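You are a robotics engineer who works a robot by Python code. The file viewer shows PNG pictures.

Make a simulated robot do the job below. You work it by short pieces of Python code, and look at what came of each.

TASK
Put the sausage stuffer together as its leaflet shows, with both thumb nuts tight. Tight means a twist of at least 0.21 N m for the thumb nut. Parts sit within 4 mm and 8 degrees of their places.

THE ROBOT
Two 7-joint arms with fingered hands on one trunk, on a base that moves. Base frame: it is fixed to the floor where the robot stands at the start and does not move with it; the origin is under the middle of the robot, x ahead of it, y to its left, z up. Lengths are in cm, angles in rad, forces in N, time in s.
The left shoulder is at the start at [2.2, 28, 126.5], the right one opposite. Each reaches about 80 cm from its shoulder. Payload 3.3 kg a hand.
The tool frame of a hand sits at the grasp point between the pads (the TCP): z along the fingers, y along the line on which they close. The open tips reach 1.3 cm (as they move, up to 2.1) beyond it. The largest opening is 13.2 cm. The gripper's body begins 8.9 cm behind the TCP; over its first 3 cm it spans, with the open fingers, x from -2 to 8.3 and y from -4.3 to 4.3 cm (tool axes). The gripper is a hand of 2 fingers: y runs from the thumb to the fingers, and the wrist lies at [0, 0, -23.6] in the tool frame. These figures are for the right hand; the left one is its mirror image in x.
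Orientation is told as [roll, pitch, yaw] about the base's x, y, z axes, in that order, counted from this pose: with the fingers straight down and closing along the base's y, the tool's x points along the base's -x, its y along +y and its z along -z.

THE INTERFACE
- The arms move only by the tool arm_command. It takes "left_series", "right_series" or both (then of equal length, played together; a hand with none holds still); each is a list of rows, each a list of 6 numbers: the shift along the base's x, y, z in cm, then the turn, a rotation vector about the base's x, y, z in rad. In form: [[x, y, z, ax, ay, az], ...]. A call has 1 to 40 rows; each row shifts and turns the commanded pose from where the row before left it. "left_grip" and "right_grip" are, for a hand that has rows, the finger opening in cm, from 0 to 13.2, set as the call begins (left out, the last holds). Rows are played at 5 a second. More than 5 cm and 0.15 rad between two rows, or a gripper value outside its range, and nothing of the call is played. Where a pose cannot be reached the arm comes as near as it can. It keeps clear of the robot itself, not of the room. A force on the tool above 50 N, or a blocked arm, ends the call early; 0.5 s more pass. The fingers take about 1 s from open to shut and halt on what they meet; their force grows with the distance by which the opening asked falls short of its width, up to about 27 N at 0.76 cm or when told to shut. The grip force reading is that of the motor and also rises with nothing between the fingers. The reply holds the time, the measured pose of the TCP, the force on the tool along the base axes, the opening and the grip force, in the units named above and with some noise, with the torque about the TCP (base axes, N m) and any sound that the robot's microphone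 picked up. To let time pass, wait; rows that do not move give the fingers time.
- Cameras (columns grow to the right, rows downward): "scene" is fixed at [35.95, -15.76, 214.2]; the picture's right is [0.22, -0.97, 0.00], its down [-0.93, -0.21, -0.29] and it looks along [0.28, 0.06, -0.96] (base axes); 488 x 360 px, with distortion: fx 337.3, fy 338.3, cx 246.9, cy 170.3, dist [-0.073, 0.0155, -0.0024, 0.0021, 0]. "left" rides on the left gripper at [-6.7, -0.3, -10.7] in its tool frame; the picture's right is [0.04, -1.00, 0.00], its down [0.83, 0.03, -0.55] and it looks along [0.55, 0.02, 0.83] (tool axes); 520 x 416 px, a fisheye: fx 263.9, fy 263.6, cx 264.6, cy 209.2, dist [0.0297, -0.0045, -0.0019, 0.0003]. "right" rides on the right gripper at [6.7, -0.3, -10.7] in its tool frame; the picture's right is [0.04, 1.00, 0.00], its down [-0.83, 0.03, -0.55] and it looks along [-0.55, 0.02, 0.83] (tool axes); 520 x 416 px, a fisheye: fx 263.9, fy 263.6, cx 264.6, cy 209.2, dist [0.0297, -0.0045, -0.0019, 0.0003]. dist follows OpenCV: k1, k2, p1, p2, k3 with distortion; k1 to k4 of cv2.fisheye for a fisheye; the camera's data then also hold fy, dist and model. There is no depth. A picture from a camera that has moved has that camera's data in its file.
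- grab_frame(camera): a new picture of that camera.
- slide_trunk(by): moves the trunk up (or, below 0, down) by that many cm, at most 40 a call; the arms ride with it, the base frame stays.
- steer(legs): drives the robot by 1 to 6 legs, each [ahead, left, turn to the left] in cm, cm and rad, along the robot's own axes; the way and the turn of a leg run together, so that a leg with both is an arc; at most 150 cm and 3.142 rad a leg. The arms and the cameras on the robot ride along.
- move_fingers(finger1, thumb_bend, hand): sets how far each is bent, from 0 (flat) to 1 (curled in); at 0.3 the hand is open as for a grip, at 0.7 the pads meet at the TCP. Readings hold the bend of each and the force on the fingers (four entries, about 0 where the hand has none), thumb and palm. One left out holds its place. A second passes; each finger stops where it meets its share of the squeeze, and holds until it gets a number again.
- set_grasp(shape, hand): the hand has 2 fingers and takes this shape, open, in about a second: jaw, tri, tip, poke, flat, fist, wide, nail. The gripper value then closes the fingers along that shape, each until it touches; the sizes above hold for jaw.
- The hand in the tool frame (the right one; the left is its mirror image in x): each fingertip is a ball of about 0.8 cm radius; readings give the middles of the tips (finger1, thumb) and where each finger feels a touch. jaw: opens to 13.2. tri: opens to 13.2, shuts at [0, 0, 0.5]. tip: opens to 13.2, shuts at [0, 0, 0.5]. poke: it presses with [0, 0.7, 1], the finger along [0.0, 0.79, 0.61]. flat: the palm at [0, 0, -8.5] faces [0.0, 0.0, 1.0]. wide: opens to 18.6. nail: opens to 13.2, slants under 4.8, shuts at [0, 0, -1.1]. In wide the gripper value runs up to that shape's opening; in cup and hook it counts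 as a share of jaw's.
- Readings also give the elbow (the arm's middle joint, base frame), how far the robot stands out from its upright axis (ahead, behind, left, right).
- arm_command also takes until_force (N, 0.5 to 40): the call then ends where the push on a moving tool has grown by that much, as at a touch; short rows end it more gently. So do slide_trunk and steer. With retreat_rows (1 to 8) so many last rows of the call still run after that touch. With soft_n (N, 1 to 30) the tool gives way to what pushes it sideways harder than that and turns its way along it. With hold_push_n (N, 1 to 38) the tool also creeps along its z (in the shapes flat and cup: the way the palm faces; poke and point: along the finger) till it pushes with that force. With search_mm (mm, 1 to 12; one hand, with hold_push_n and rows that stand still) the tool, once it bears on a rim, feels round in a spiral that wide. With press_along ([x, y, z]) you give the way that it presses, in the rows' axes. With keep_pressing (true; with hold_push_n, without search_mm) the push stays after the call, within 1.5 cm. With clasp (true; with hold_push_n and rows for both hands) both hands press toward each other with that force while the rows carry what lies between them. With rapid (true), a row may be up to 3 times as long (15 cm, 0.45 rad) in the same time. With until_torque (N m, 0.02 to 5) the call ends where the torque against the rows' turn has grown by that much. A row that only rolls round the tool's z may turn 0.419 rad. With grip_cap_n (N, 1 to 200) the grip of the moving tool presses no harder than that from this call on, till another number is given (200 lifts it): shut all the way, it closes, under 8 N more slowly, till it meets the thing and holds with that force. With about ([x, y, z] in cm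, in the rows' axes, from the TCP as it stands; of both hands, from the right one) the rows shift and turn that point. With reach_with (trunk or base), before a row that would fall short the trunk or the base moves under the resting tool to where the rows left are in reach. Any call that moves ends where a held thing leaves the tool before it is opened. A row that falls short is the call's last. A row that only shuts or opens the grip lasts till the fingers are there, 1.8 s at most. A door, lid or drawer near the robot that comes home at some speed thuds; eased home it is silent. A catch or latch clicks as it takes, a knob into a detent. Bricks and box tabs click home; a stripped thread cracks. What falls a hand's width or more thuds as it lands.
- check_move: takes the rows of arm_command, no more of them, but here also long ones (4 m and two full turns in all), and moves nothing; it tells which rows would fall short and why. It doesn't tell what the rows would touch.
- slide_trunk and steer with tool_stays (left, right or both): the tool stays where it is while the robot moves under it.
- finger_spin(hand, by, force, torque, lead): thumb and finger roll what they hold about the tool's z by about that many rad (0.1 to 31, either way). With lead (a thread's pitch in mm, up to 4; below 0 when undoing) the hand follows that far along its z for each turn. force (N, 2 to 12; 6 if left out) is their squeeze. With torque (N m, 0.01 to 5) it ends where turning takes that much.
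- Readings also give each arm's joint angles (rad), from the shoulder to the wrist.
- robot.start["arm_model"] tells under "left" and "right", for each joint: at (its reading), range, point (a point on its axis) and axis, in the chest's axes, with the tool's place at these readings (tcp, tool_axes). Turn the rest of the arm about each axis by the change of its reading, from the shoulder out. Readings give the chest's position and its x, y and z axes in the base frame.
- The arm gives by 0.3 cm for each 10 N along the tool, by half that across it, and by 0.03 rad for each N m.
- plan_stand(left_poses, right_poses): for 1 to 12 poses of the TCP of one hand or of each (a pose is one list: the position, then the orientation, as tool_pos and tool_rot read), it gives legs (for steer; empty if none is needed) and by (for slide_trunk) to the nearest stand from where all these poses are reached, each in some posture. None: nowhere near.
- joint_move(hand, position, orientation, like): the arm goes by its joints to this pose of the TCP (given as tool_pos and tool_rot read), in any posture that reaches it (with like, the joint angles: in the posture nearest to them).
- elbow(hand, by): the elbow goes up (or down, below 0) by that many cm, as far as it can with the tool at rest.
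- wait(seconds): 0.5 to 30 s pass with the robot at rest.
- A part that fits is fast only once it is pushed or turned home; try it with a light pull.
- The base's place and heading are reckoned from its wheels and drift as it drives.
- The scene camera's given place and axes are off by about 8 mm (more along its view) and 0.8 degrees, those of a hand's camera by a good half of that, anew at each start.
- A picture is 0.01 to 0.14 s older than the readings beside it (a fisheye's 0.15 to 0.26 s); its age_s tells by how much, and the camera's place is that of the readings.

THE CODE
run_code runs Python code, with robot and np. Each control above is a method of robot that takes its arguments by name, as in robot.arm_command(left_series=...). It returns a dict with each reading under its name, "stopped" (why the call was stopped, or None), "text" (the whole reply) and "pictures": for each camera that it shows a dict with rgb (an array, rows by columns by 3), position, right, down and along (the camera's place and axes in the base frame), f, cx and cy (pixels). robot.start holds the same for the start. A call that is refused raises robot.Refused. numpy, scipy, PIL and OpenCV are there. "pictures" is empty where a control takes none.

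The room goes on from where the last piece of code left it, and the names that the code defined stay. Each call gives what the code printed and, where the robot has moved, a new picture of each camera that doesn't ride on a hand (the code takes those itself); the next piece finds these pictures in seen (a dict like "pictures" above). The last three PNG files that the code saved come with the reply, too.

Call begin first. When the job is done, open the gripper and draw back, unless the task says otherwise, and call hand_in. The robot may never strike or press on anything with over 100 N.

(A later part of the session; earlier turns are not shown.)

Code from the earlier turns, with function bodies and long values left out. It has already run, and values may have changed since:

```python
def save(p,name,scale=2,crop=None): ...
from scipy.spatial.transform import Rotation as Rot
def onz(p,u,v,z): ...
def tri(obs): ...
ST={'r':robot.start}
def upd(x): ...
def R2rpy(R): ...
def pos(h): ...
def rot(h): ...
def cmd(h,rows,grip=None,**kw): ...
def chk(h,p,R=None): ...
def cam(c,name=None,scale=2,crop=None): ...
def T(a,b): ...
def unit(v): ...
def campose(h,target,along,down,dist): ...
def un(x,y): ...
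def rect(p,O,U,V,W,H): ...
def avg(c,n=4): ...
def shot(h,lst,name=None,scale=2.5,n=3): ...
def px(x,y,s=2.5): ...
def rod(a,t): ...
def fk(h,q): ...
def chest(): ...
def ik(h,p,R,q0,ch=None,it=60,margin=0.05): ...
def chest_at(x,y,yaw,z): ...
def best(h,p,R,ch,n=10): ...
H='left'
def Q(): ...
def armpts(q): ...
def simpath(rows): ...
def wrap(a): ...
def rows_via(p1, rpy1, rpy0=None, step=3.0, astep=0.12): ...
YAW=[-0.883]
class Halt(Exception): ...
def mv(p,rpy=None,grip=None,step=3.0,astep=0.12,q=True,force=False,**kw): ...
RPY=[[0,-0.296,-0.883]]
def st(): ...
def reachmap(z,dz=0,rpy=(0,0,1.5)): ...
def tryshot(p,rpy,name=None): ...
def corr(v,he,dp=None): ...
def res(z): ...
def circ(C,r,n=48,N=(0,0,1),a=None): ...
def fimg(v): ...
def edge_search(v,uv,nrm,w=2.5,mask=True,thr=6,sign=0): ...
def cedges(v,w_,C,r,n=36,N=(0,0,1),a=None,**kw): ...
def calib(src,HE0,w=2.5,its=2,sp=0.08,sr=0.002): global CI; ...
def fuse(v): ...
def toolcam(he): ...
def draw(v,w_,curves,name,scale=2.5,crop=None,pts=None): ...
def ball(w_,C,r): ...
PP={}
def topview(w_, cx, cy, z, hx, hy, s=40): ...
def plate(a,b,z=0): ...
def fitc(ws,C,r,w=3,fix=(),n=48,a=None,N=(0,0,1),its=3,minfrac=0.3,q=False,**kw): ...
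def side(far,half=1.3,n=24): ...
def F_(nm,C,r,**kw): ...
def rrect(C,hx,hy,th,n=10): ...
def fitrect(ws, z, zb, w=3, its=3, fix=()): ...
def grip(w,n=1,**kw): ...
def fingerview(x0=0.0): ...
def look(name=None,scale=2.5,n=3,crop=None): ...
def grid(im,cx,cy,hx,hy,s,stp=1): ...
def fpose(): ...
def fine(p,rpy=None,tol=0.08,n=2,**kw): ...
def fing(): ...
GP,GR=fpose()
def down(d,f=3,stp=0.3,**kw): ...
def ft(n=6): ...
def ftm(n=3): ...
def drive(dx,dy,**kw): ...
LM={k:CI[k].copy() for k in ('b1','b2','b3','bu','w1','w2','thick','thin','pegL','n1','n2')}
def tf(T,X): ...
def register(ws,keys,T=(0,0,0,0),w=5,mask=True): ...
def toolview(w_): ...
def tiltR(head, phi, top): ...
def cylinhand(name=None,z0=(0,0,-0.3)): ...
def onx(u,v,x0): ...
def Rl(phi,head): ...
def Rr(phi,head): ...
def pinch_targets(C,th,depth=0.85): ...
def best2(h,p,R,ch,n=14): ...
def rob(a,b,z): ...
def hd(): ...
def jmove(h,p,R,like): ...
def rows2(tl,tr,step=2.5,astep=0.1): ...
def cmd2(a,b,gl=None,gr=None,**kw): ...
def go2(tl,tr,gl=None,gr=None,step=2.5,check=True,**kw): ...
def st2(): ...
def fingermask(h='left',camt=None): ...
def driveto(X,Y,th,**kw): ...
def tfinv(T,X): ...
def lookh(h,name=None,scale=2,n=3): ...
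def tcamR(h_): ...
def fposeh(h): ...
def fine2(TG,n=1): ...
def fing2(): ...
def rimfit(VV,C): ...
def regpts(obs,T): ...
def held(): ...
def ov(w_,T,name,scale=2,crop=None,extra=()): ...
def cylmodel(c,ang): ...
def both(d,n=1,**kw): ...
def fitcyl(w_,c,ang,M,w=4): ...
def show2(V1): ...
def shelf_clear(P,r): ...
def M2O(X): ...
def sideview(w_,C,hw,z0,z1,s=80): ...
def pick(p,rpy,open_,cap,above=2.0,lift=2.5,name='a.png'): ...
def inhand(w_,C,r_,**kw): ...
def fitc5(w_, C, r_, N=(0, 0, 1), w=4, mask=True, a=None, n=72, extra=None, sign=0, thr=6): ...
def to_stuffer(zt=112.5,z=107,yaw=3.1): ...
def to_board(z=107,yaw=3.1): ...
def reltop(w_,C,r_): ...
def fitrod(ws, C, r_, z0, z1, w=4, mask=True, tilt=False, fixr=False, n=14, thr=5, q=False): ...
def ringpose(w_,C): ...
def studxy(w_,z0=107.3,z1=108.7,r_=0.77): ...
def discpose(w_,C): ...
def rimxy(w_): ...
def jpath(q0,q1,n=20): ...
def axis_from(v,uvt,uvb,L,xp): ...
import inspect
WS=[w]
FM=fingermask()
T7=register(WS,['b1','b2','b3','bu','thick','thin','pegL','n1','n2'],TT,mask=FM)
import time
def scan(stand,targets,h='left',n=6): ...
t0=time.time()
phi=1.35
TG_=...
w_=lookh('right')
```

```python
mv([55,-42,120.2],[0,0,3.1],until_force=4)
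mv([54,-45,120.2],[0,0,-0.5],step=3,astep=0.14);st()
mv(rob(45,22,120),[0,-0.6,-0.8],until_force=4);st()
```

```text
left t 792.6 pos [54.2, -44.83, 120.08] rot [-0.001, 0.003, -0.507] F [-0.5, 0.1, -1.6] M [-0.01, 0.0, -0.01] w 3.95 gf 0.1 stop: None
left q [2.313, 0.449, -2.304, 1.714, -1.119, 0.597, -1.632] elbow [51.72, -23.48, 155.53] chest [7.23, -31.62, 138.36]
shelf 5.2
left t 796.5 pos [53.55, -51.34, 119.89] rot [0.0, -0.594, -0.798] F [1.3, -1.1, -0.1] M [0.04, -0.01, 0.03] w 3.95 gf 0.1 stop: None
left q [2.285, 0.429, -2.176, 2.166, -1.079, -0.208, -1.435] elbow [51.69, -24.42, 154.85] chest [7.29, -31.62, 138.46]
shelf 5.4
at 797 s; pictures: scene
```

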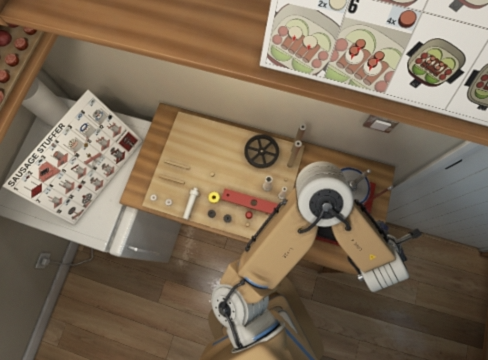

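```python
driveto(5,-47,-0.05);YAW[0]=R2rpy(rot(H))[2];RPY[0]=list(R2rpy(rot(H)));st2()
w=look('a.png',2)
```

```text
drive None [4.44, -47.41, -0.084]
left t 800.8 pos [51.42, -28.78, 119.98] rot [0.001, -0.603, -0.023] F [-0.1, 0.2, 0.5] M [0.01, -0.02, 0.01] w 3.95 gf 0.0 stop: None
left q [2.285, 0.429, -2.176, 2.171, -1.08, -0.218, -1.428] elbow [31.21, -10.85, 155.48] chest [4.73, -46.91, 138.28]
right t 800.8 pos [39.45, -78.04, 119.7] rot [-0.006, 0.296, 3.058] F [0.8, -0.2, 0.0] M [0.02, 0.02, -0.03] w 13.19 gf 0.0 stop: None
right q [2.084, 0.805, -1.744, 2.238, -1.459, 0.103, -1.717] elbow [21.79, -95.34, 149.19] chest [4.73, -46.91, 138.28]
at 801 s; pictures: scene, a.png
```

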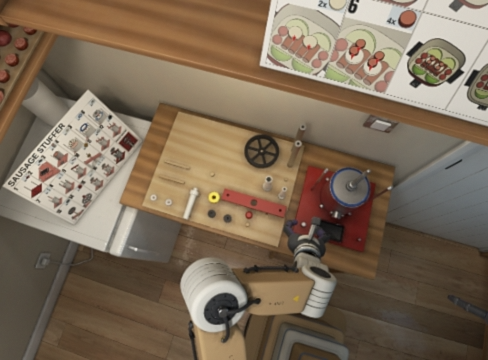

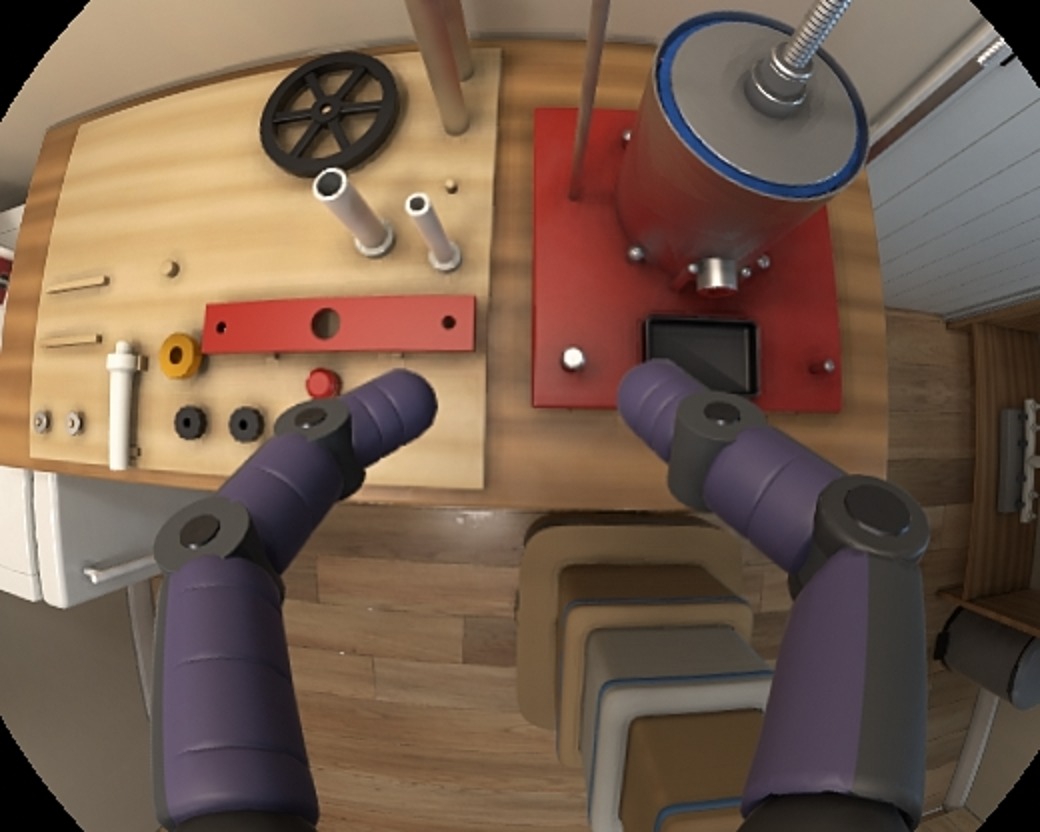

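```python
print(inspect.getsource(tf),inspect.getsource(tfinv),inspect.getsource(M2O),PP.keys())
for k,v in LM.items(): PP.setdefault(k,v[:3])
obs=[(w,'b1',(221,327)),(w,'b2',(326,323)),(w,'b3',(448,322)),(w,'bu',(176,355)),(w,'thick',(330,182)),(w,'thin',(417,204)),(w,'pegL',(572,359))]
T8=regpts(obs,T7)
T8=register([w],['b1','b2','b3','bu','thick','thin','pegL','n1','n2'],T8,w=3,mask=FM)
# store measured things in the map frame
MAPP={}
for k,v in dict(SA=[77.35,-21.57,112.8],SB=[83.5,-21.9,112.8],RL=[69.47,-31.06,117.2],RR=[68.75,-50.68,117.15],SP=[68.98,-40.96,125.15]).items():
    MAPP[k]=np.ravel(tfinv(T7,np.array(v)));print(k,MAPP[k],tf(T8,MAPP[k]))
TT=T8
def chk(ways,h='left'):
    rows=[];p,R=pos(h),rot(h)
    for p1,R1 in ways:
        rows.append(list(np.array(p1,float)-p)+list(Rot.from_matrix(R1@R.T).as_rotvec()));p,R=np.array(p1,float),R1
    t_=robot.check_move(**{h+'_series':[[float(v) for v in r_] for r_ in rows]})['text'];print(t_.split('\n')[0])
for phi in (1.08,1.25,1.4):
    R_=Rl(phi,-0.05)
    chk([([60,-21,111],R_),([77,-21,111],R_),([84,-21,111],R_),([84,-21,138],R_),([69.5,-31,138],R_),([69.5,-31,111],R_),([64,-31,138],R_),([69,-51,138],R_),([69,-51,111],R_)])
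```

```text
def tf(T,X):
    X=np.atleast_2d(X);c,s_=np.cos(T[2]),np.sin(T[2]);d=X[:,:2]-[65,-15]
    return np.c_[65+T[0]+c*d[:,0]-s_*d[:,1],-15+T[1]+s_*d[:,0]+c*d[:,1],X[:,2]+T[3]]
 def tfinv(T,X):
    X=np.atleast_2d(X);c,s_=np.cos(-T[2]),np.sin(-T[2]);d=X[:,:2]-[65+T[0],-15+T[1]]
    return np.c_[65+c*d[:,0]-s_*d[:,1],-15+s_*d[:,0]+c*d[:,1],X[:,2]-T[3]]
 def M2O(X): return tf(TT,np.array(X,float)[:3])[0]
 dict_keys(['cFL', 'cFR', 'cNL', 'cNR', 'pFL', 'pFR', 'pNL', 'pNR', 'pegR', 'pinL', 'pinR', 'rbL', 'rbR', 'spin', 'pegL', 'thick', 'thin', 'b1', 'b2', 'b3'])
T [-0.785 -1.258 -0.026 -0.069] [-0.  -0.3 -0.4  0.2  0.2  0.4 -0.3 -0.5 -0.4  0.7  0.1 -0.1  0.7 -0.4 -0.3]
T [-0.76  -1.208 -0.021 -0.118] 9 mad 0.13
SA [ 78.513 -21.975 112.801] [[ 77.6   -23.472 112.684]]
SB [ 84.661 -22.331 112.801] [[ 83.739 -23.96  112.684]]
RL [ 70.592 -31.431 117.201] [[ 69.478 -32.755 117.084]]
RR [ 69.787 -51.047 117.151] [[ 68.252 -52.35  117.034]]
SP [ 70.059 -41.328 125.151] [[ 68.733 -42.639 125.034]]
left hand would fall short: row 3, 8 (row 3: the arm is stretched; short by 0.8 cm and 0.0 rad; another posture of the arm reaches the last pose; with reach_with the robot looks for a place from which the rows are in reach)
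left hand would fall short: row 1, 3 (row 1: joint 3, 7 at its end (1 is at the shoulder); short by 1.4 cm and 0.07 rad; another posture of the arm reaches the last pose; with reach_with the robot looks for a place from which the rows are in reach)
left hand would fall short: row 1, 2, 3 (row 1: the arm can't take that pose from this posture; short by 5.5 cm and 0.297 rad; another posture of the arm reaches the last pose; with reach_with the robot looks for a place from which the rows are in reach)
at 801 s; pictures: scene
```

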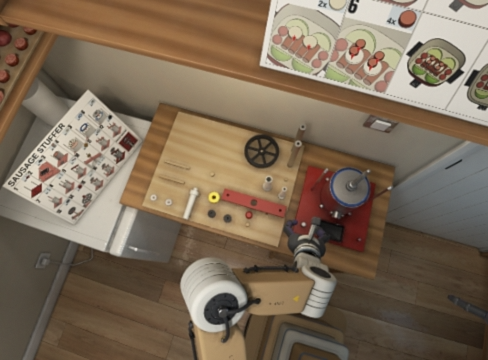

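```python
for phi,az in ((1.08,-0.05),(1.08,-0.2),(1.2,-0.05),(1.2,-0.15),(1.3,-0.05)):
    R_=Rl(phi,az);print(phi,az)
    chk([([62,-23,113],R_),([77.6,-23.5,110.5],R_),([77.6,-23.5,114],R_),([72,-23.5,138],R_),([64,-32,138],R_),([64,-52,138],R_),([68.3,-52.4,138],R_),([68.3,-52.4,125],R_),([68.3,-52.4,111.5],R_),([58,-52.4,115],R_)])
```

```text
1.08 -0.05
left hand would fall short: row 6, 7 (row 6: the arm would meet the robot's body; short by 1.3 cm and 0.0 rad; the last pose is in reach with the trunk moved by -5.0 cm; with reach_with the robot looks for a place from which the rows are in reach)
1.08 -0.2
every row is in reach
1.2 -0.05
left hand would fall short: row 6 (row 6: the arm would meet the robot's body; short by 0.9 cm and 0.0 rad; the last pose is in reach with the trunk moved by -5.0 cm; with reach_with the robot looks for a place from which the rows are in reach)
1.2 -0.15
every row is in reach
1.3 -0.05
left hand would fall short: row 1 (row 1: joint 3, 7 at its end (1 is at the shoulder); short by 0.9 cm and 0.052 rad; the last pose is in reach with the trunk moved by -5.0 cm; with reach_with the robot looks for a place from which the rows are in reach)
at 801 s; pictures: scene
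```

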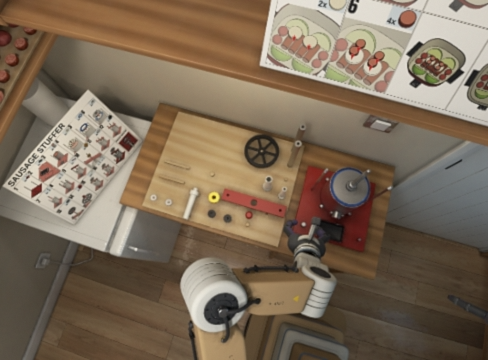

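```python
drive(1,-4)
PH=1.2;AZ=-0.08
mv([60,-30,118],[0,-0.9,AZ],grip=5.0,until_force=4)
mv([63,-24,113],[0,-PH,AZ],until_force=4);upd(robot.wait(seconds=0.5));W2=[look('a.png',2)]
mv([66,-19,113],until_force=4);upd(robot.wait(seconds=0.5));W2.append(look('b.png',2))
mv([71,-23.0,111],until_force=4);upd(robot.wait(seconds=0.5));W2.append(look('c.png',2));st()
FM=fingermask();MASK=FM
```

```text
drive None [5.01, -50.74, -0.083]
left t 820.2 pos [71.05, -23.0, 110.87] rot [-0.007, -1.196, -0.079] F [0.9, -0.1, 0.8] M [0.06, 0.03, 0.03] w 4.97 gf 0.2 stop: None
left q [1.555, 0.778, -2.269, 1.581, 0.218, -0.744, -2.806] elbow [33.28, -6.5, 136.13] chest [5.74, -50.88, 138.24]
shelf 30.5
at 820 s; pictures: scene, a.png, b.png, c.png
```

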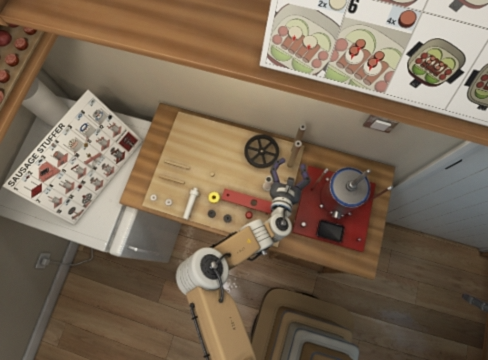

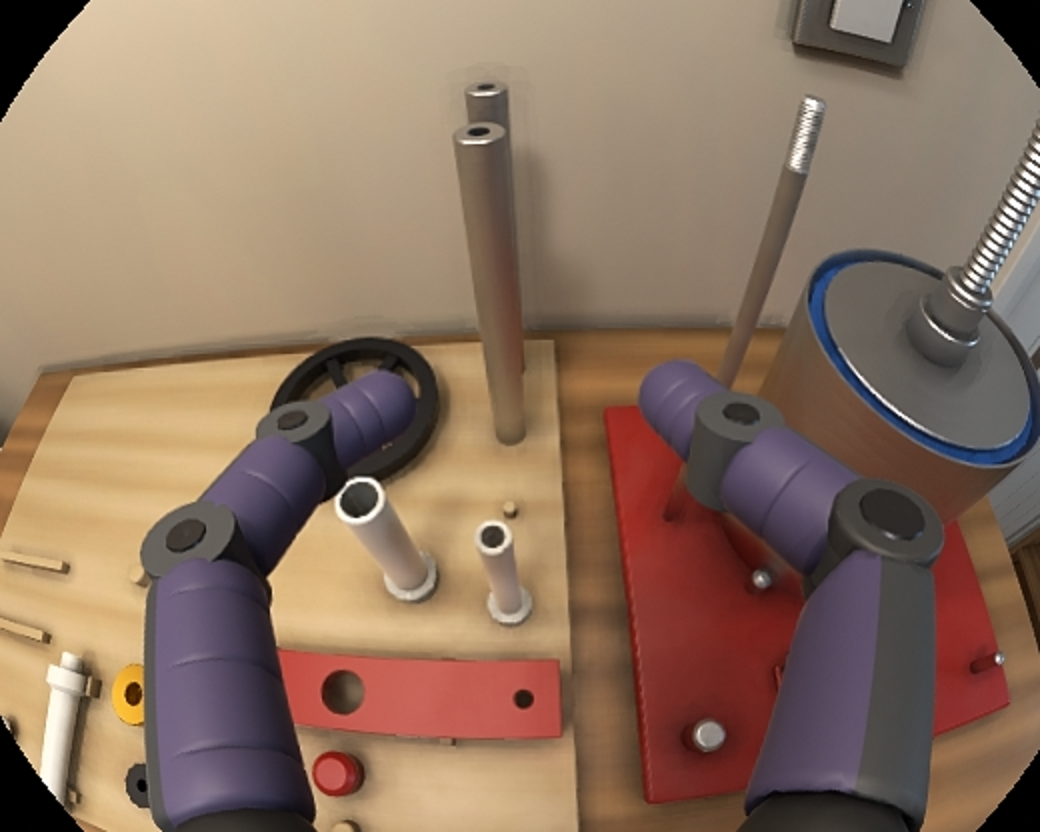

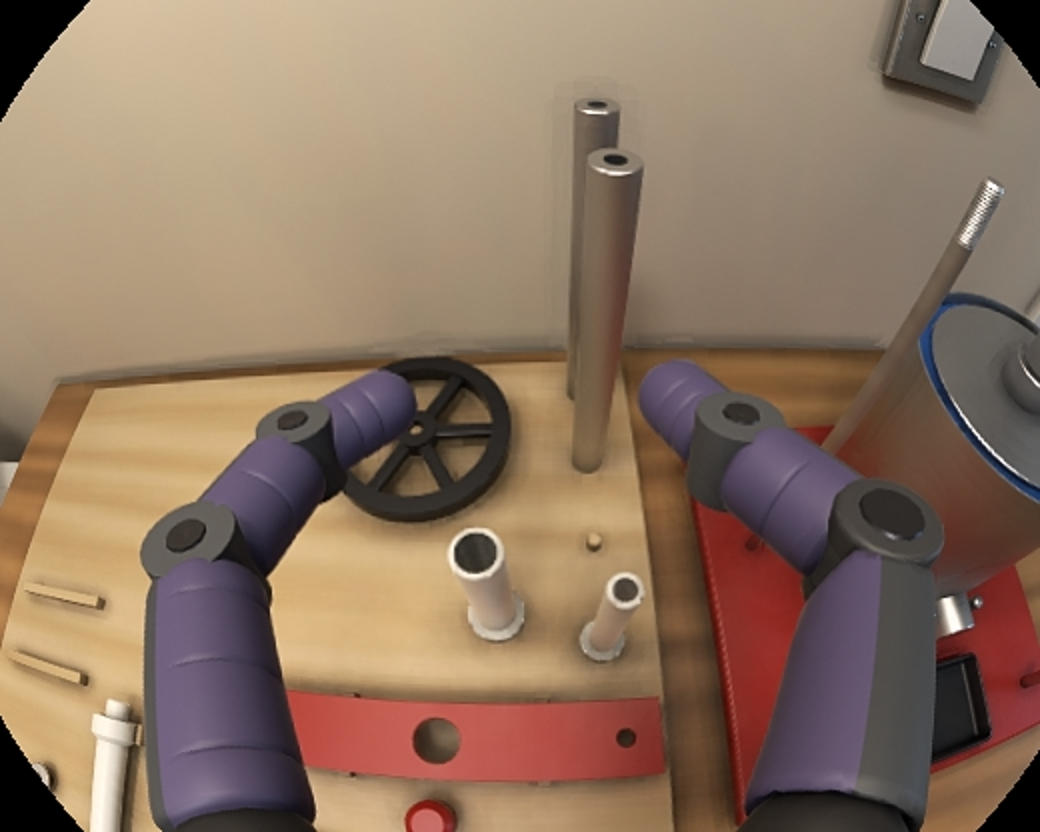

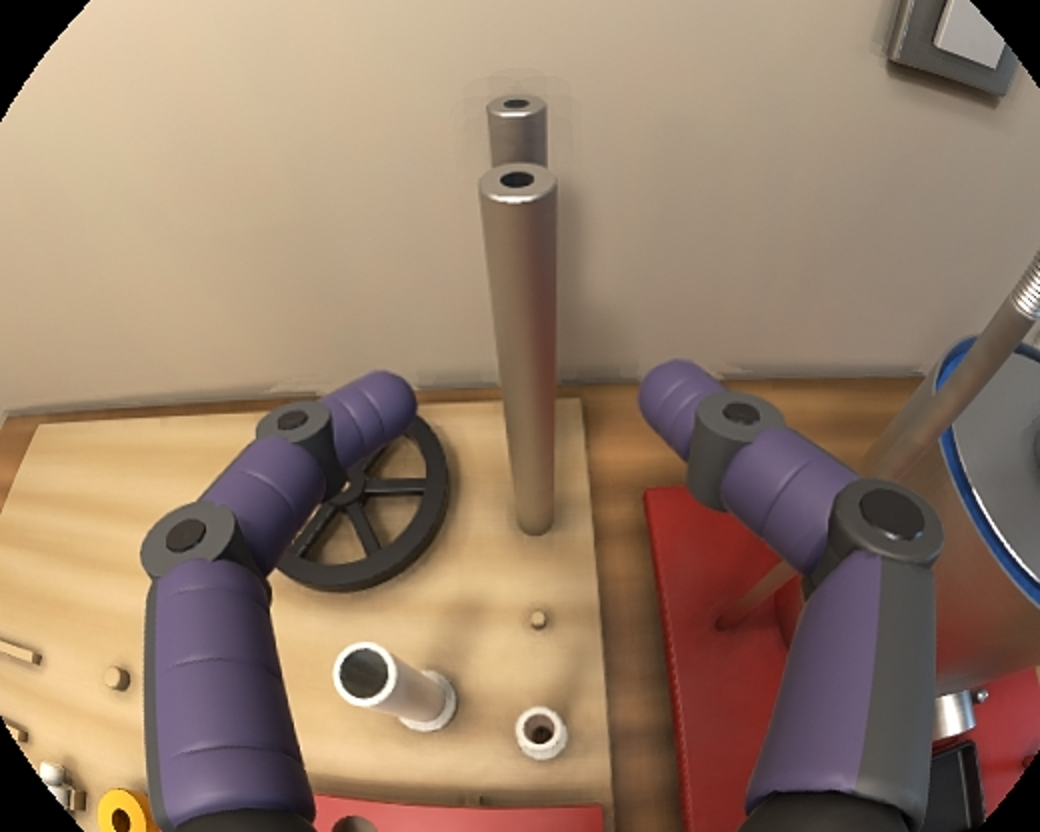

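```python
T9=register(W2,['b2','b3','thick','thin','pegL'],T8,w=4,mask=FM);TT=T9
SA,e=tri([(W2[0],*px(479,132,2)),(W2[1],*px(615,160,2)),(W2[2],*px(517,179,2))]);print(SA,e,M2O(MAPP['SA']))
SB,e=tri([(W2[0],*px(486,87,2)),(W2[1],*px(597,104,2)),(W2[2],*px(516,103,2))]);print(SB,e,M2O(MAPP['SB']))
zA=fitc(W2,SA,0.45,w=1.5,n=20,mask=FM)
rA=fitrod(W2,SA,1.07,92,112,w=3,mask=FM,tilt=True,n=24)
draw(W2[2],W2[2],[circ(zA[:3],zA[3]),circ(zA[:3],rA[2]),circ([rA[0]-11.3*rA[3],rA[1]-11.3*rA[4],90.65],rA[2])],'a.png',5,crop=(200,70,330,280))
```

```text
T [-0.775 -1.213 -0.021 -0.091] 10 mad 0.32
[ 78.13 -23.52 112.49] [0.01, 0.01, 0.0] [ 77.588 -23.469 112.71 ]
[ 84.24 -24.01 112.51] [0.03, 0.03, 0.0] [ 83.728 -23.955 112.71 ]
[ 77.949 -23.497 112.591   0.465] views 3 pts 60 mad 0.14
rod [ 78.153 -23.501   1.121   0.002  -0.002] [20, 38, 44] 0.17
at 820 s; pictures: a.png
```

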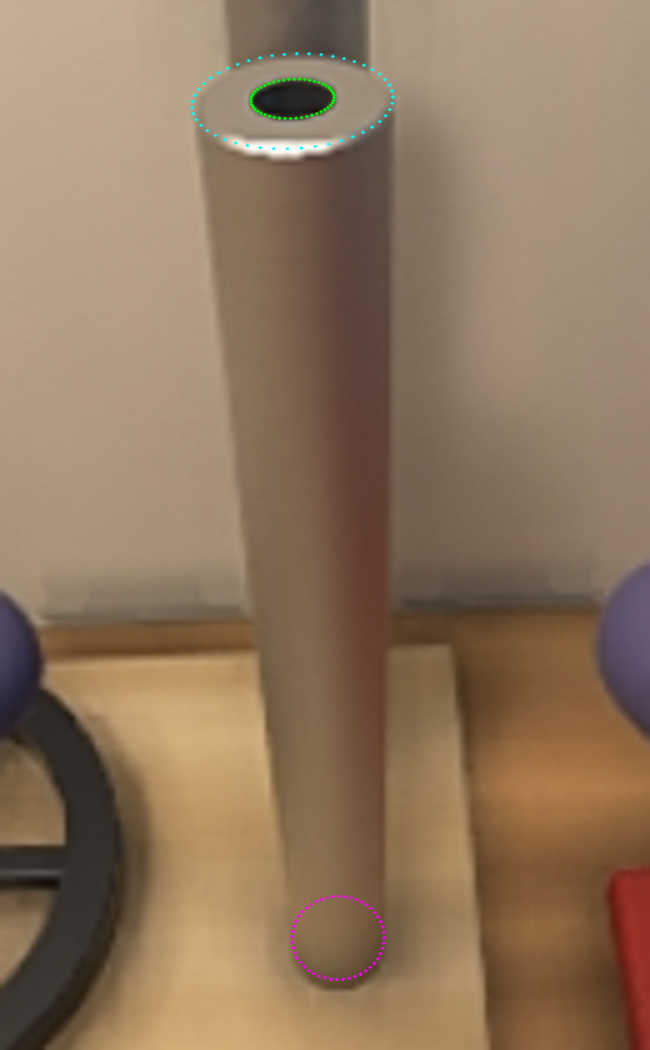

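```python
mv([77.3,-23.46,110.85],step=1.5,until_force=3);fine([77.3,-23.46,110.85],n=1)
W2.append(look('b.png',2))
zA=fitc(W2,[77.9,-23.5,112.6],0.465,w=4,n=20,mask=FM)
zA2=fitc(W2[2:],zA[:3],0.465,w=2,n=20,mask=FM)
rA=fitrod(W2,zA,1.1,92,112,w=3,mask=FM,tilt=True,n=24)
w=W2[-1]
draw(w,w,[circ(zA[:3],zA[3]),circ(zA[:3],rA[2]),circ([zA[0],zA[1],90.65],rA[2])],'a.png',6,crop=(210,140,320,340))
a,R=fpose();print('balls',[a+R@np.array(t) for t in ST['r']['left_fingertips']])
```

```text
fine [ 77.31  -23.573 110.893] err [-0.01   0.113 -0.043] rot [ 0.     0.004 -0.001]
[ 77.949 -23.477 112.595   0.474] views 4 pts 80 mad 0.19
[ 77.982 -23.471 112.562   0.483] views 2 pts 40 mad 0.14
rod [ 77.983 -23.467   1.114   0.004  -0.002] [8, 38, 42, 34] 0.24
balls [array([ 78.09 , -20.188, 110.725]), array([ 77.515, -26.814, 110.721])]
at 825 s; pictures: scene, b.png, a.png
```

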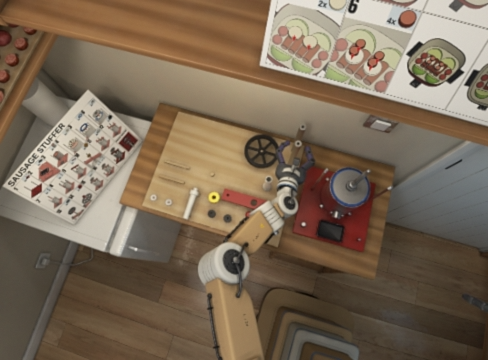

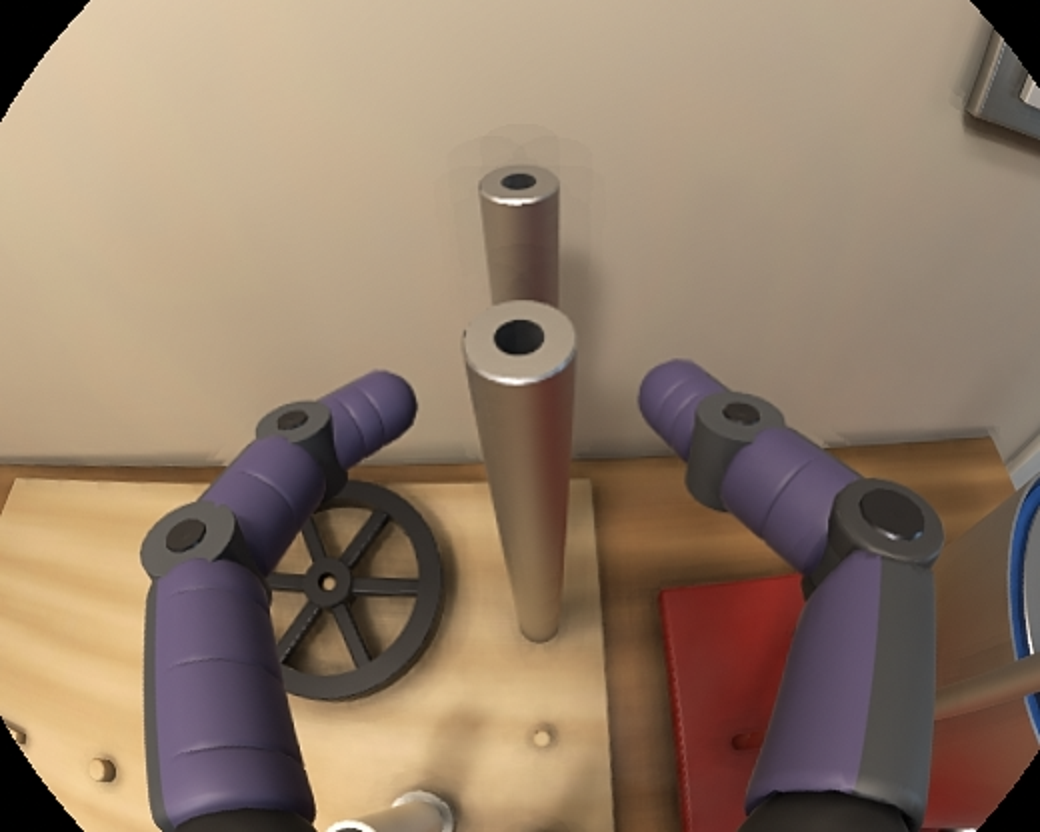

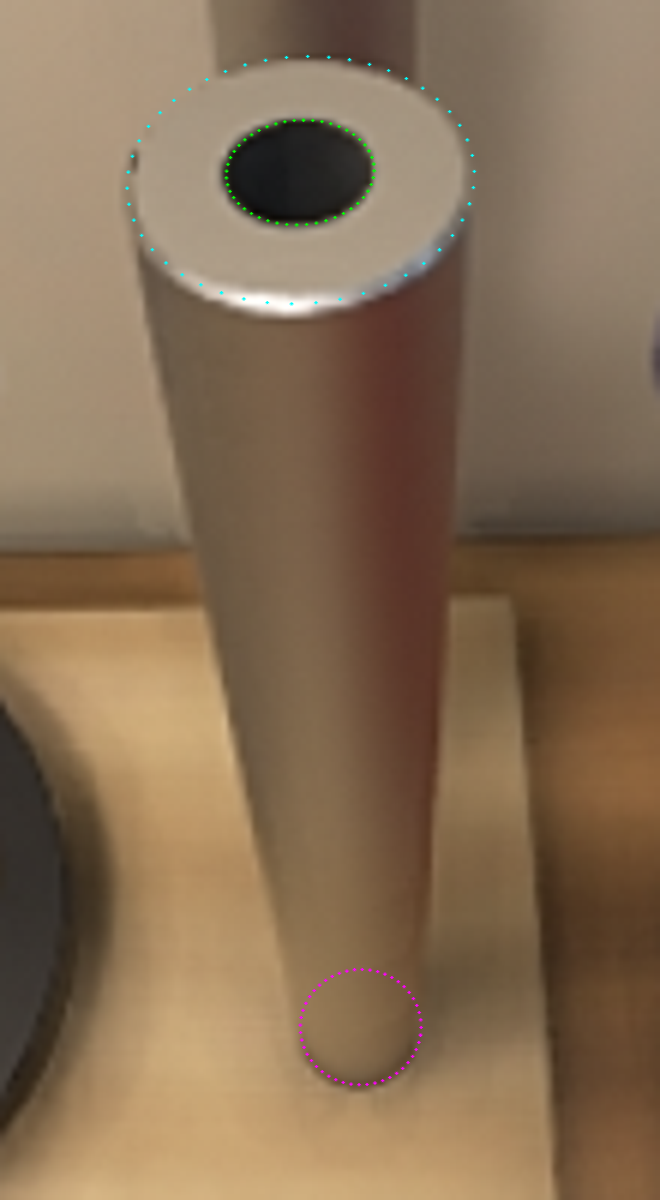

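```python
cmd(H,[[0.14,0.06,0,0,0,0]]);print(fpose()[0])
grip(2.8,2);grip(0,3,grip_cap_n=24);fing();GP[:]=fpose()[0];GR=fpose()[1]
w0=look()
x=cmd(H,[[0,0,0.4,0,0,0]]*3+[[0,0,0.6,0,0,0]]*7);upd(robot.wait(seconds=0.5));fing();print('F',ST['r']['left_mean force'],fpose()[0])
w=look('a.png',2);save(w,'b.png',6,(210,140,320,340))
```

```text
[ 77.464 -23.376 110.802]
w 0.55 gf 16.3 tips [[0.06, 0.73, 0.58], [0.07, -1.59, 0.57]] ff [0.4, 0.1, 0.1, 0.0, 0.0, 0.0] F [-0.1, 0.9, 0.5] M [0.0, -0.01, 0.01] ['left_touch: [[0.15, 0.53, -0.26], -]']
w 0.0 gf 23.9 tips [[-0.02, 0.25, 0.4], [-0.06, -0.86, 0.43]] ff [0.1, 0.0, 0.0, 0.0, 0.0, 0.1] F [0.4, 0.1, 0.0] M [0.03, -0.02, 0.0] []
F [-0.4, 0.61, -0.35] [ 77.513 -23.376 114.201]
at 832 s; pictures: scene, a.png, b.png
```

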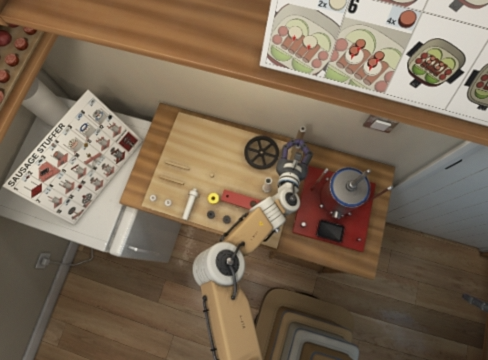

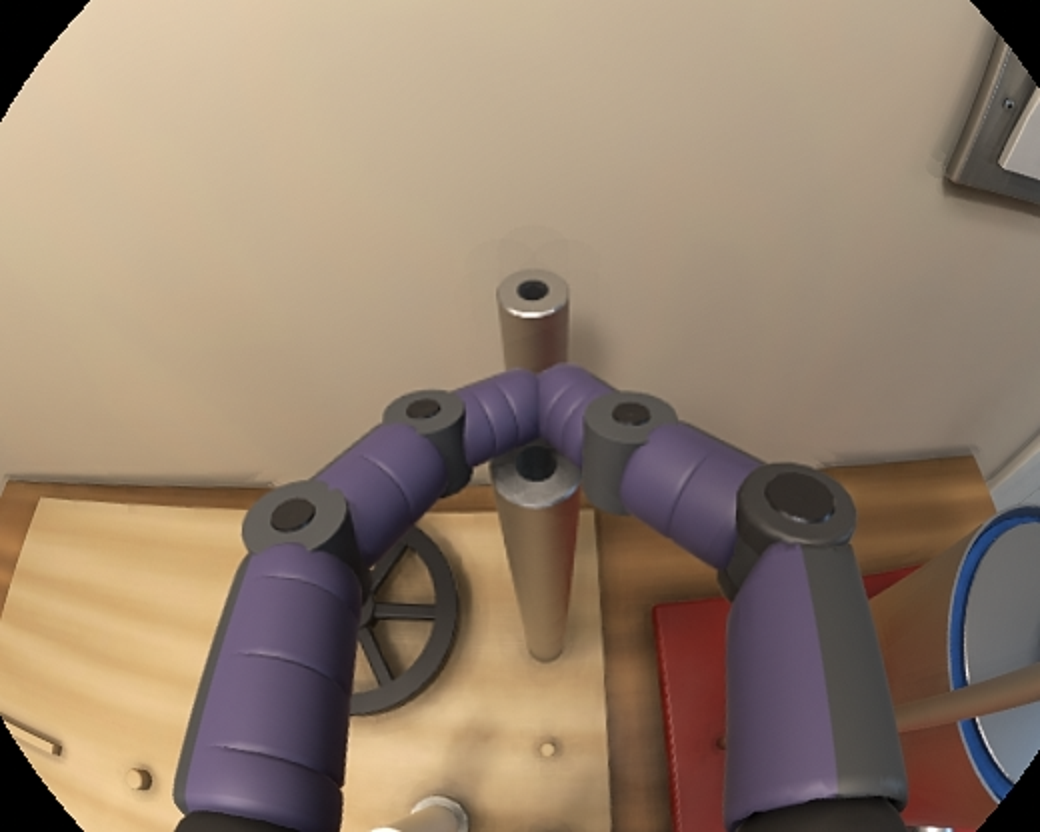

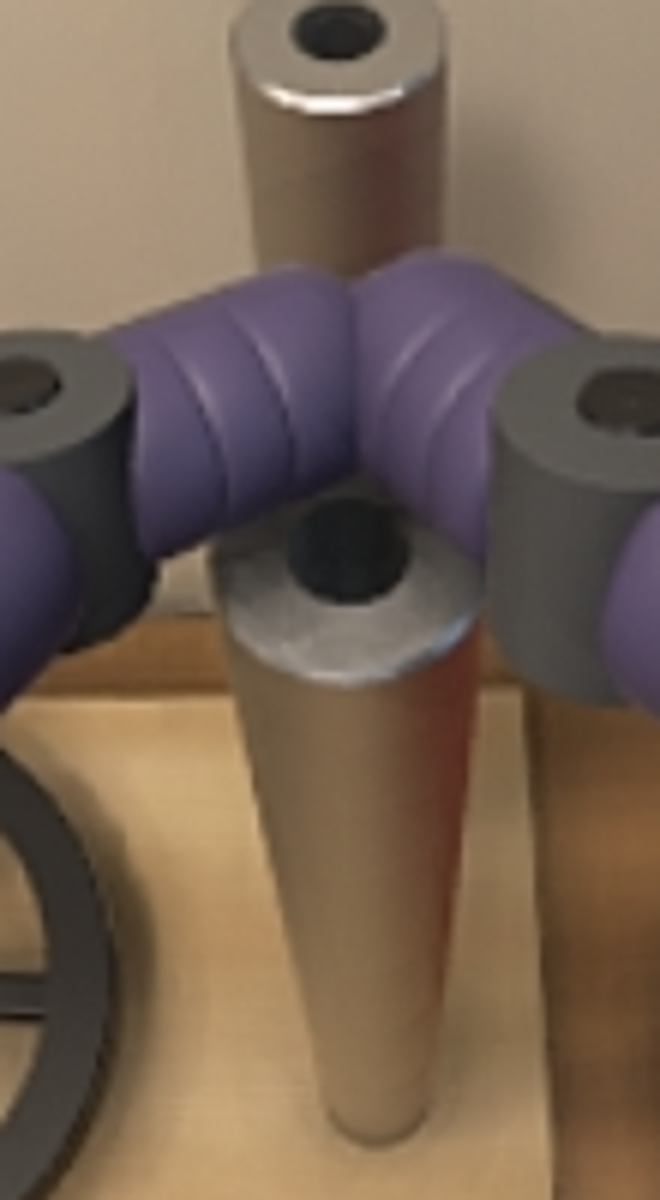

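```python
save(w0,'a.png',5,(180,130,360,340))
print('now top',onz(w,*(np.array([210,140])+px(350,550,6)),112.58))
cmd(H,[[0,0,0.5,0,0,0]]*2)
grip(5,2);upd(robot.wait(seconds=1));w1=look('b.png',2)
z=fitc([w1],[77.95,-23.48,112.58],0.475,w=6,n=20,fix=(2,3),mask=FM)
```

```text
now top [ 77.259 -23.52  112.58 ]
[ 77.922 -23.526 112.58    0.475] views 1 pts 9 mad 0.79
at 836 s; pictures: scene, a.png, b.png
```

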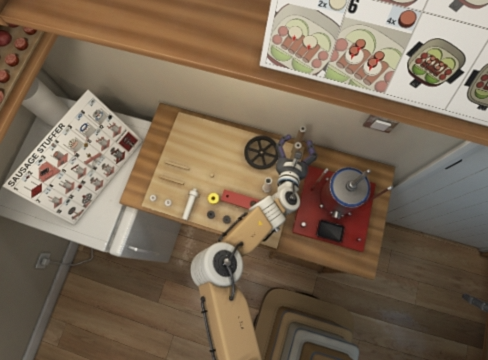

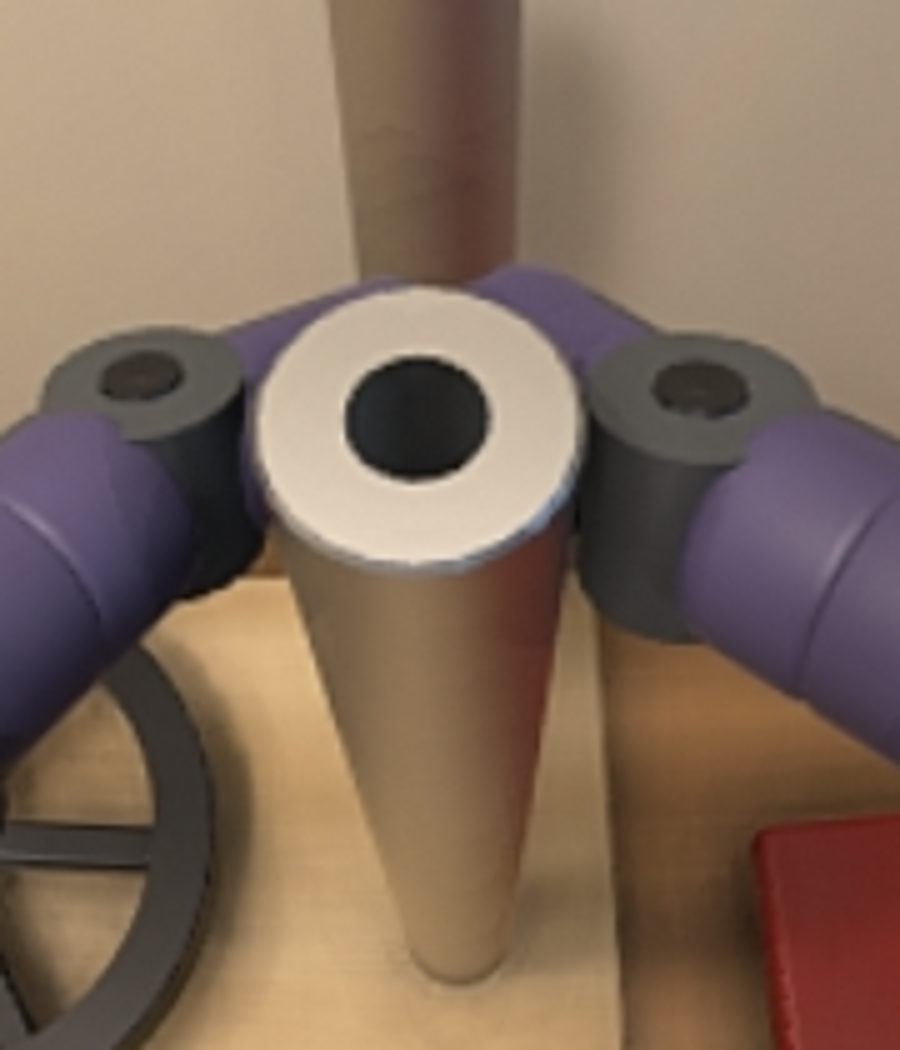

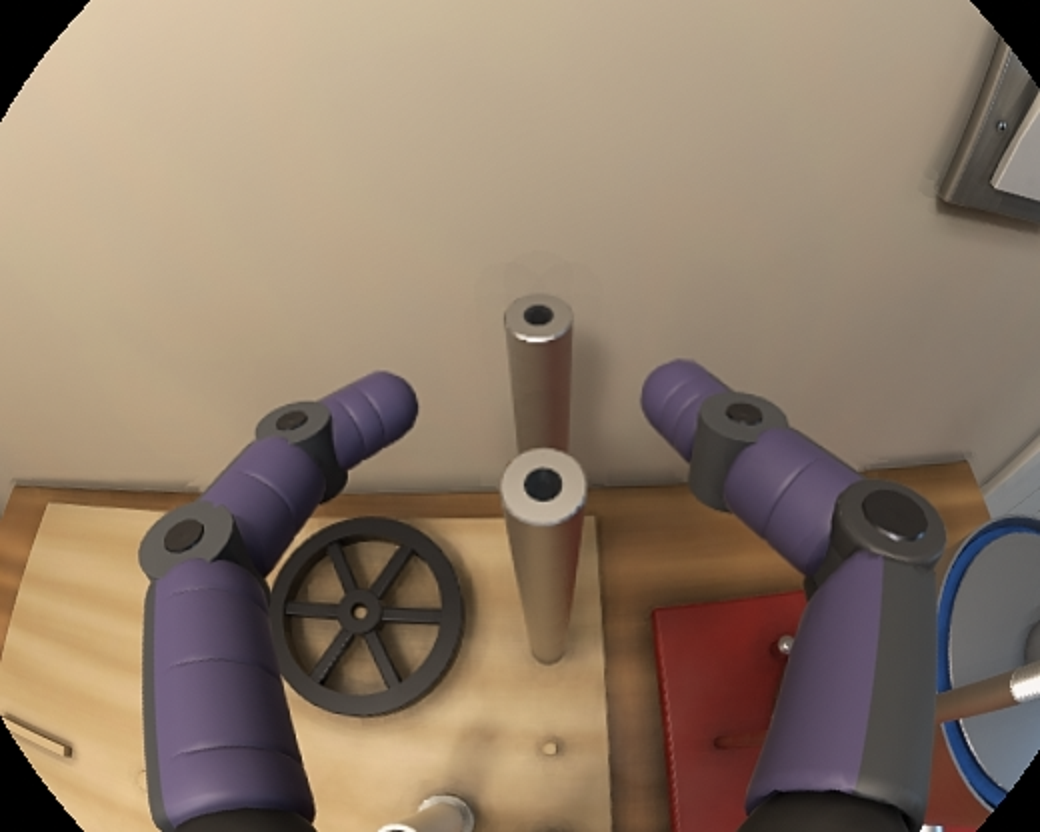

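```python
t_=onz(w1,*px(543,484,2),112.58);print(t_)
z=fitc([w1],t_,0.475,w=2,n=20,fix=(2,),mask=FM)
print('before lift', onz(w0,*(np.array([180,130])+px(418,418,5)),112.58))
print('B',onz(w1,*px(538,315,2),112.58),onz(W2[3],*px(518,181,2),112.58),tri([(w1,*px(538,315,2)),(W2[3],*px(518,181,2)),(W2[2],*px(516,103,2)),(W2[1],*px(597,104,2))]))
draw(w1,w1,[circ(z[:3],z[3]),circ(z[:3],1.1),circ([z[0],z[1],90.65],1.1),circ([77.95,-23.48,90.65],1.1)],'a.png',8,crop=(230,210,320,345))
```

```text
[ 77.313 -23.576 112.58 ]
[ 77.314 -23.568 112.58    0.474] views 1 pts 20 mad 0.08
before lift [ 76.059 -23.424 112.58 ]
B [ 83.308 -24.094 112.58 ] [ 84.112 -23.949 112.58 ] (array([ 83.  , -23.91, 113.02]), [0.19, 0.14, 0.05, 0.16])
at 836 s; pictures: a.png
```

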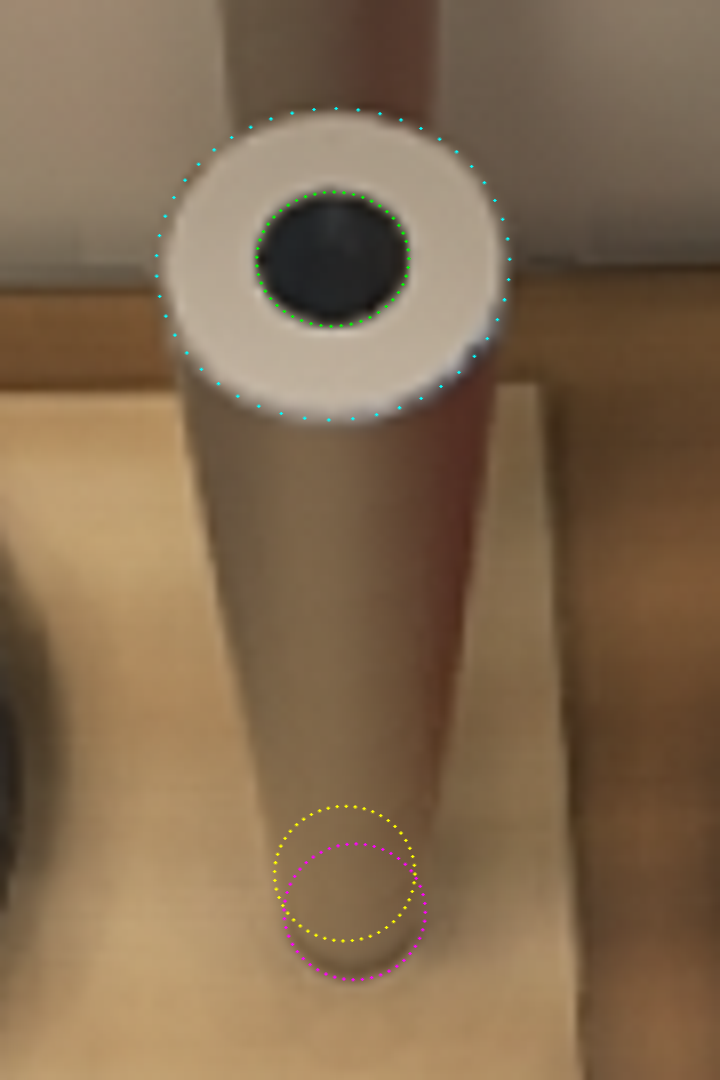

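```python
for nm,w_,uv,uv2 in [('W1',W2[1],(417,430),(594,542)),('W2',W2[2],None,(538,619)),('W3',W2[3],(328,582),(541,738)),('w',w,None,(547,749)),('w1',w1,(360,611),(550,748))]:
    print(nm,w_['position'],w_['along'],w_.get('age_s'),None if uv is None else onz(w_,*px(*uv,2),92.7),onz(w_,*px(*uv2,2),92.0))
print(M2O([81.05,-10.38,92.8]))
print(ST['r']['text'])
```

```text
W1 [ 59.366 -18.685 122.128] [ 0.579 -0.03  -0.815] 0.193 [ 80.244 -11.943  92.7  ] [ 71.126 -22.789  92.   ]
W2 [ 64.539 -22.704 119.948] [ 0.577 -0.034 -0.816] 0.164 None [ 71.317 -22.947  92.   ]
W3 [ 70.775 -23.222 119.824] [ 0.584 -0.029 -0.811] 0.183 [ 80.473 -11.888  92.7  ] [ 71.492 -22.895  92.   ]
w [ 71.02  -23.17  123.215] [ 0.577 -0.024 -0.816] 0.184 None [ 70.88  -22.907  92.   ]
w1 [ 71.132 -23.081 124.191] [ 0.576 -0.025 -0.817] 0.179 [ 80.039 -12.094  92.7  ] [ 71.013 -23.001  92.   ]
[ 80.368 -11.93   92.709]
t: 835.6
left_tool_pos: [77.74, -23.19, 115.24]
left_tool_rot: [0.012, -1.196, -0.089]
left_ft_force: [0.3, 0.6, 0.2]
left_mean force: [-0.05, -0.17, 0.0]
left_moment: [-0.03, 0.01, 0.01]
left_width: 5.06
left_grasp_force: 0.0
left_shape: jaw
left_bend: [0.55, 0.54]
left_finger forces: [0.0, 0.0, 0.0, 0.1, 0.1, 0.0]
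left_fingertips: [[0.02, 3.2, 0.58], [-0.11, -3.43, 0.46]]
left_joint angles: [1.604, 0.668, -2.149, 1.318, -0.024, -0.562, -2.686]
left_elbow: [35.28, -9.17, 137.18]
right_tool_pos: [40.54, -82.0, 119.64]
right_tool_rot: [-0.003, 0.297, 3.056]
right_ft_force: [0.0, 0.7, -0.5]
right_mean force: [-0.03, -0.08, -0.29]
right_moment: [0.01, 0.0, -0.01]
right_width: 13.19
right_grasp_force: 0.1
right_shape: jaw
right_bend: [0.3, 0.3]
right_finger forces: [0.1, 0.0, 0.1, 0.1, 0.0, 0.0]
right_fingertips: [[0.02, 7.43, 0.46], [0.02, -7.44, 0.56]]
right_joint angles: [2.089, 0.805, -1.742, 2.239, -1.463, 0.108, -1.716]
right_elbow: [22.57, -99.61, 148.98]
trunk travel left (down, up): [-66.4, 9.7]
robot x, y, heading: [5.01, -50.73, -0.083]
stands out: [71.6, 31.0, 51.7, 53.5]
chest position: [5.75, -50.94, 138.23]
chest axes: [[0.9963, -0.0861, -0.0054], [0.0861, 0.9963, -0.0001], [0.0054, -0.0003, 1.0]]
at 836 s; pictures: none, as the robot has not moved
```

```python
save(w0,'a.png',2)
def blob(w_,X,r,z=None):
    return fitc([w_],X,r,w=4,n=24,fix=(2,3),mask=False,q=True)
for nm,w_ in [('W3',W2[3]),('w0',w0),('w',w),('w1',w1)]:
    print(nm,w_['position'],blob(w_,[71.2,-22.9,92.0],0.45), blob(w_,[83.7,-24,112.58],0.475))
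```

```text
W3 [ 70.775 -23.222 119.824] [ 71.587 -22.938  92.      0.45 ] [ 84.106 -23.954 112.58    0.475]
no edges
w0 [ 71.118 -23.258 119.807] [ 71.599 -23.057  92.      0.45 ] [ 83.602 -23.598 112.58    0.475]
no edges
w [ 71.02  -23.17  123.215] [ 71.671 -22.774  92.      0.45 ] [ 83.331 -24.03  112.58    0.475]
w1 [ 71.132 -23.081 124.191] [ 70.839 -22.99   92.      0.45 ] [ 83.327 -24.096 112.58    0.475]
at 836 s; pictures: a.png
```

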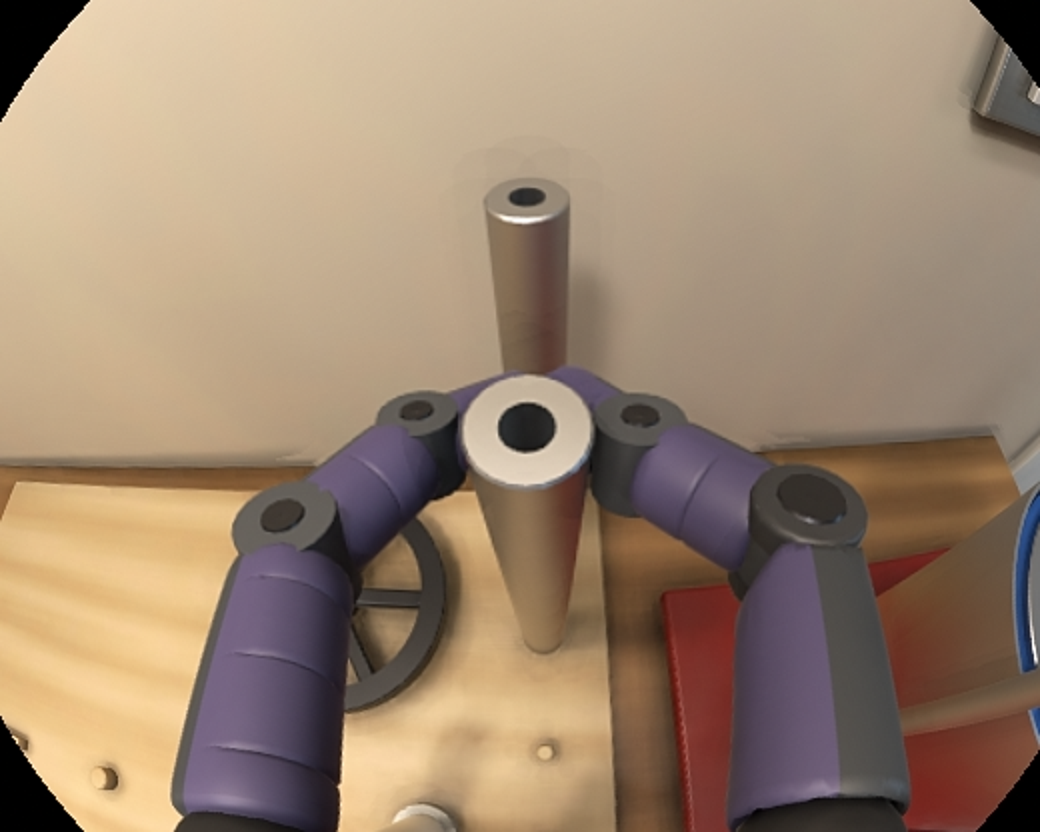

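```python
def sleeve_rel(guess,name=None,zt=112.58):
    w_=look();fm=fingermask()
    z=fitc([w_],[guess[0],guess[1],zt],0.475,w=12,n=24,fix=(2,3),mask=False,sign=1,q=True,thr=15)
    z=fitc([w_],z[:3],0.475,w=2,n=24,fix=(2,),mask=False,sign=1,q=True)
    a,R=fpose();t=np.mean(ST['r']['left_fingertips'],0);t[0]=0;t[2]=0.5;t[1]=-0.06;b=a+R@t
    print('top',z,'balls',b,'d',(z[:2]-b[:2]).round(2),'q',Q().round(2))
    if name: draw(w_,w_,[circ(z[:3],z[3]),circ(z[:3],1.1),circ([z[0],z[1],zt-21.95],1.1)],name,5,crop=(180,130,360,340))
    return z,b,w_
mv([76.9,-23.5,113],step=1,until_force=3)
mv([76.9,-23.5,110.7],step=0.6,until_force=3)
z,b,w=sleeve_rel([77.4,-23.5],'a.png')
grip(3.6,3)
z,b,w=sleeve_rel(z)
grip(3.6,3)
z,b,w=sleeve_rel(z,'b.png')
```

```text
top [ 77.322 -23.571 112.58    0.481] balls [ 77.323 -23.659 110.43 ] d [-0.    0.09] q [ 1.49  0.63 -2.19  1.25  0.12 -0.58 -2.71]
top [ 77.319 -23.575 112.58    0.48 ] balls [ 77.323 -23.659 110.43 ] d [-0.    0.08] q [ 1.49  0.63 -2.19  1.25  0.12 -0.58 -2.71]
top [ 77.319 -23.571 112.58    0.48 ] balls [ 77.323 -23.654 110.43 ] d [-0.    0.08] q [ 1.49  0.63 -2.19  1.25  0.12 -0.58 -2.71]
at 842 s; pictures: scene, a.png, b.png
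```

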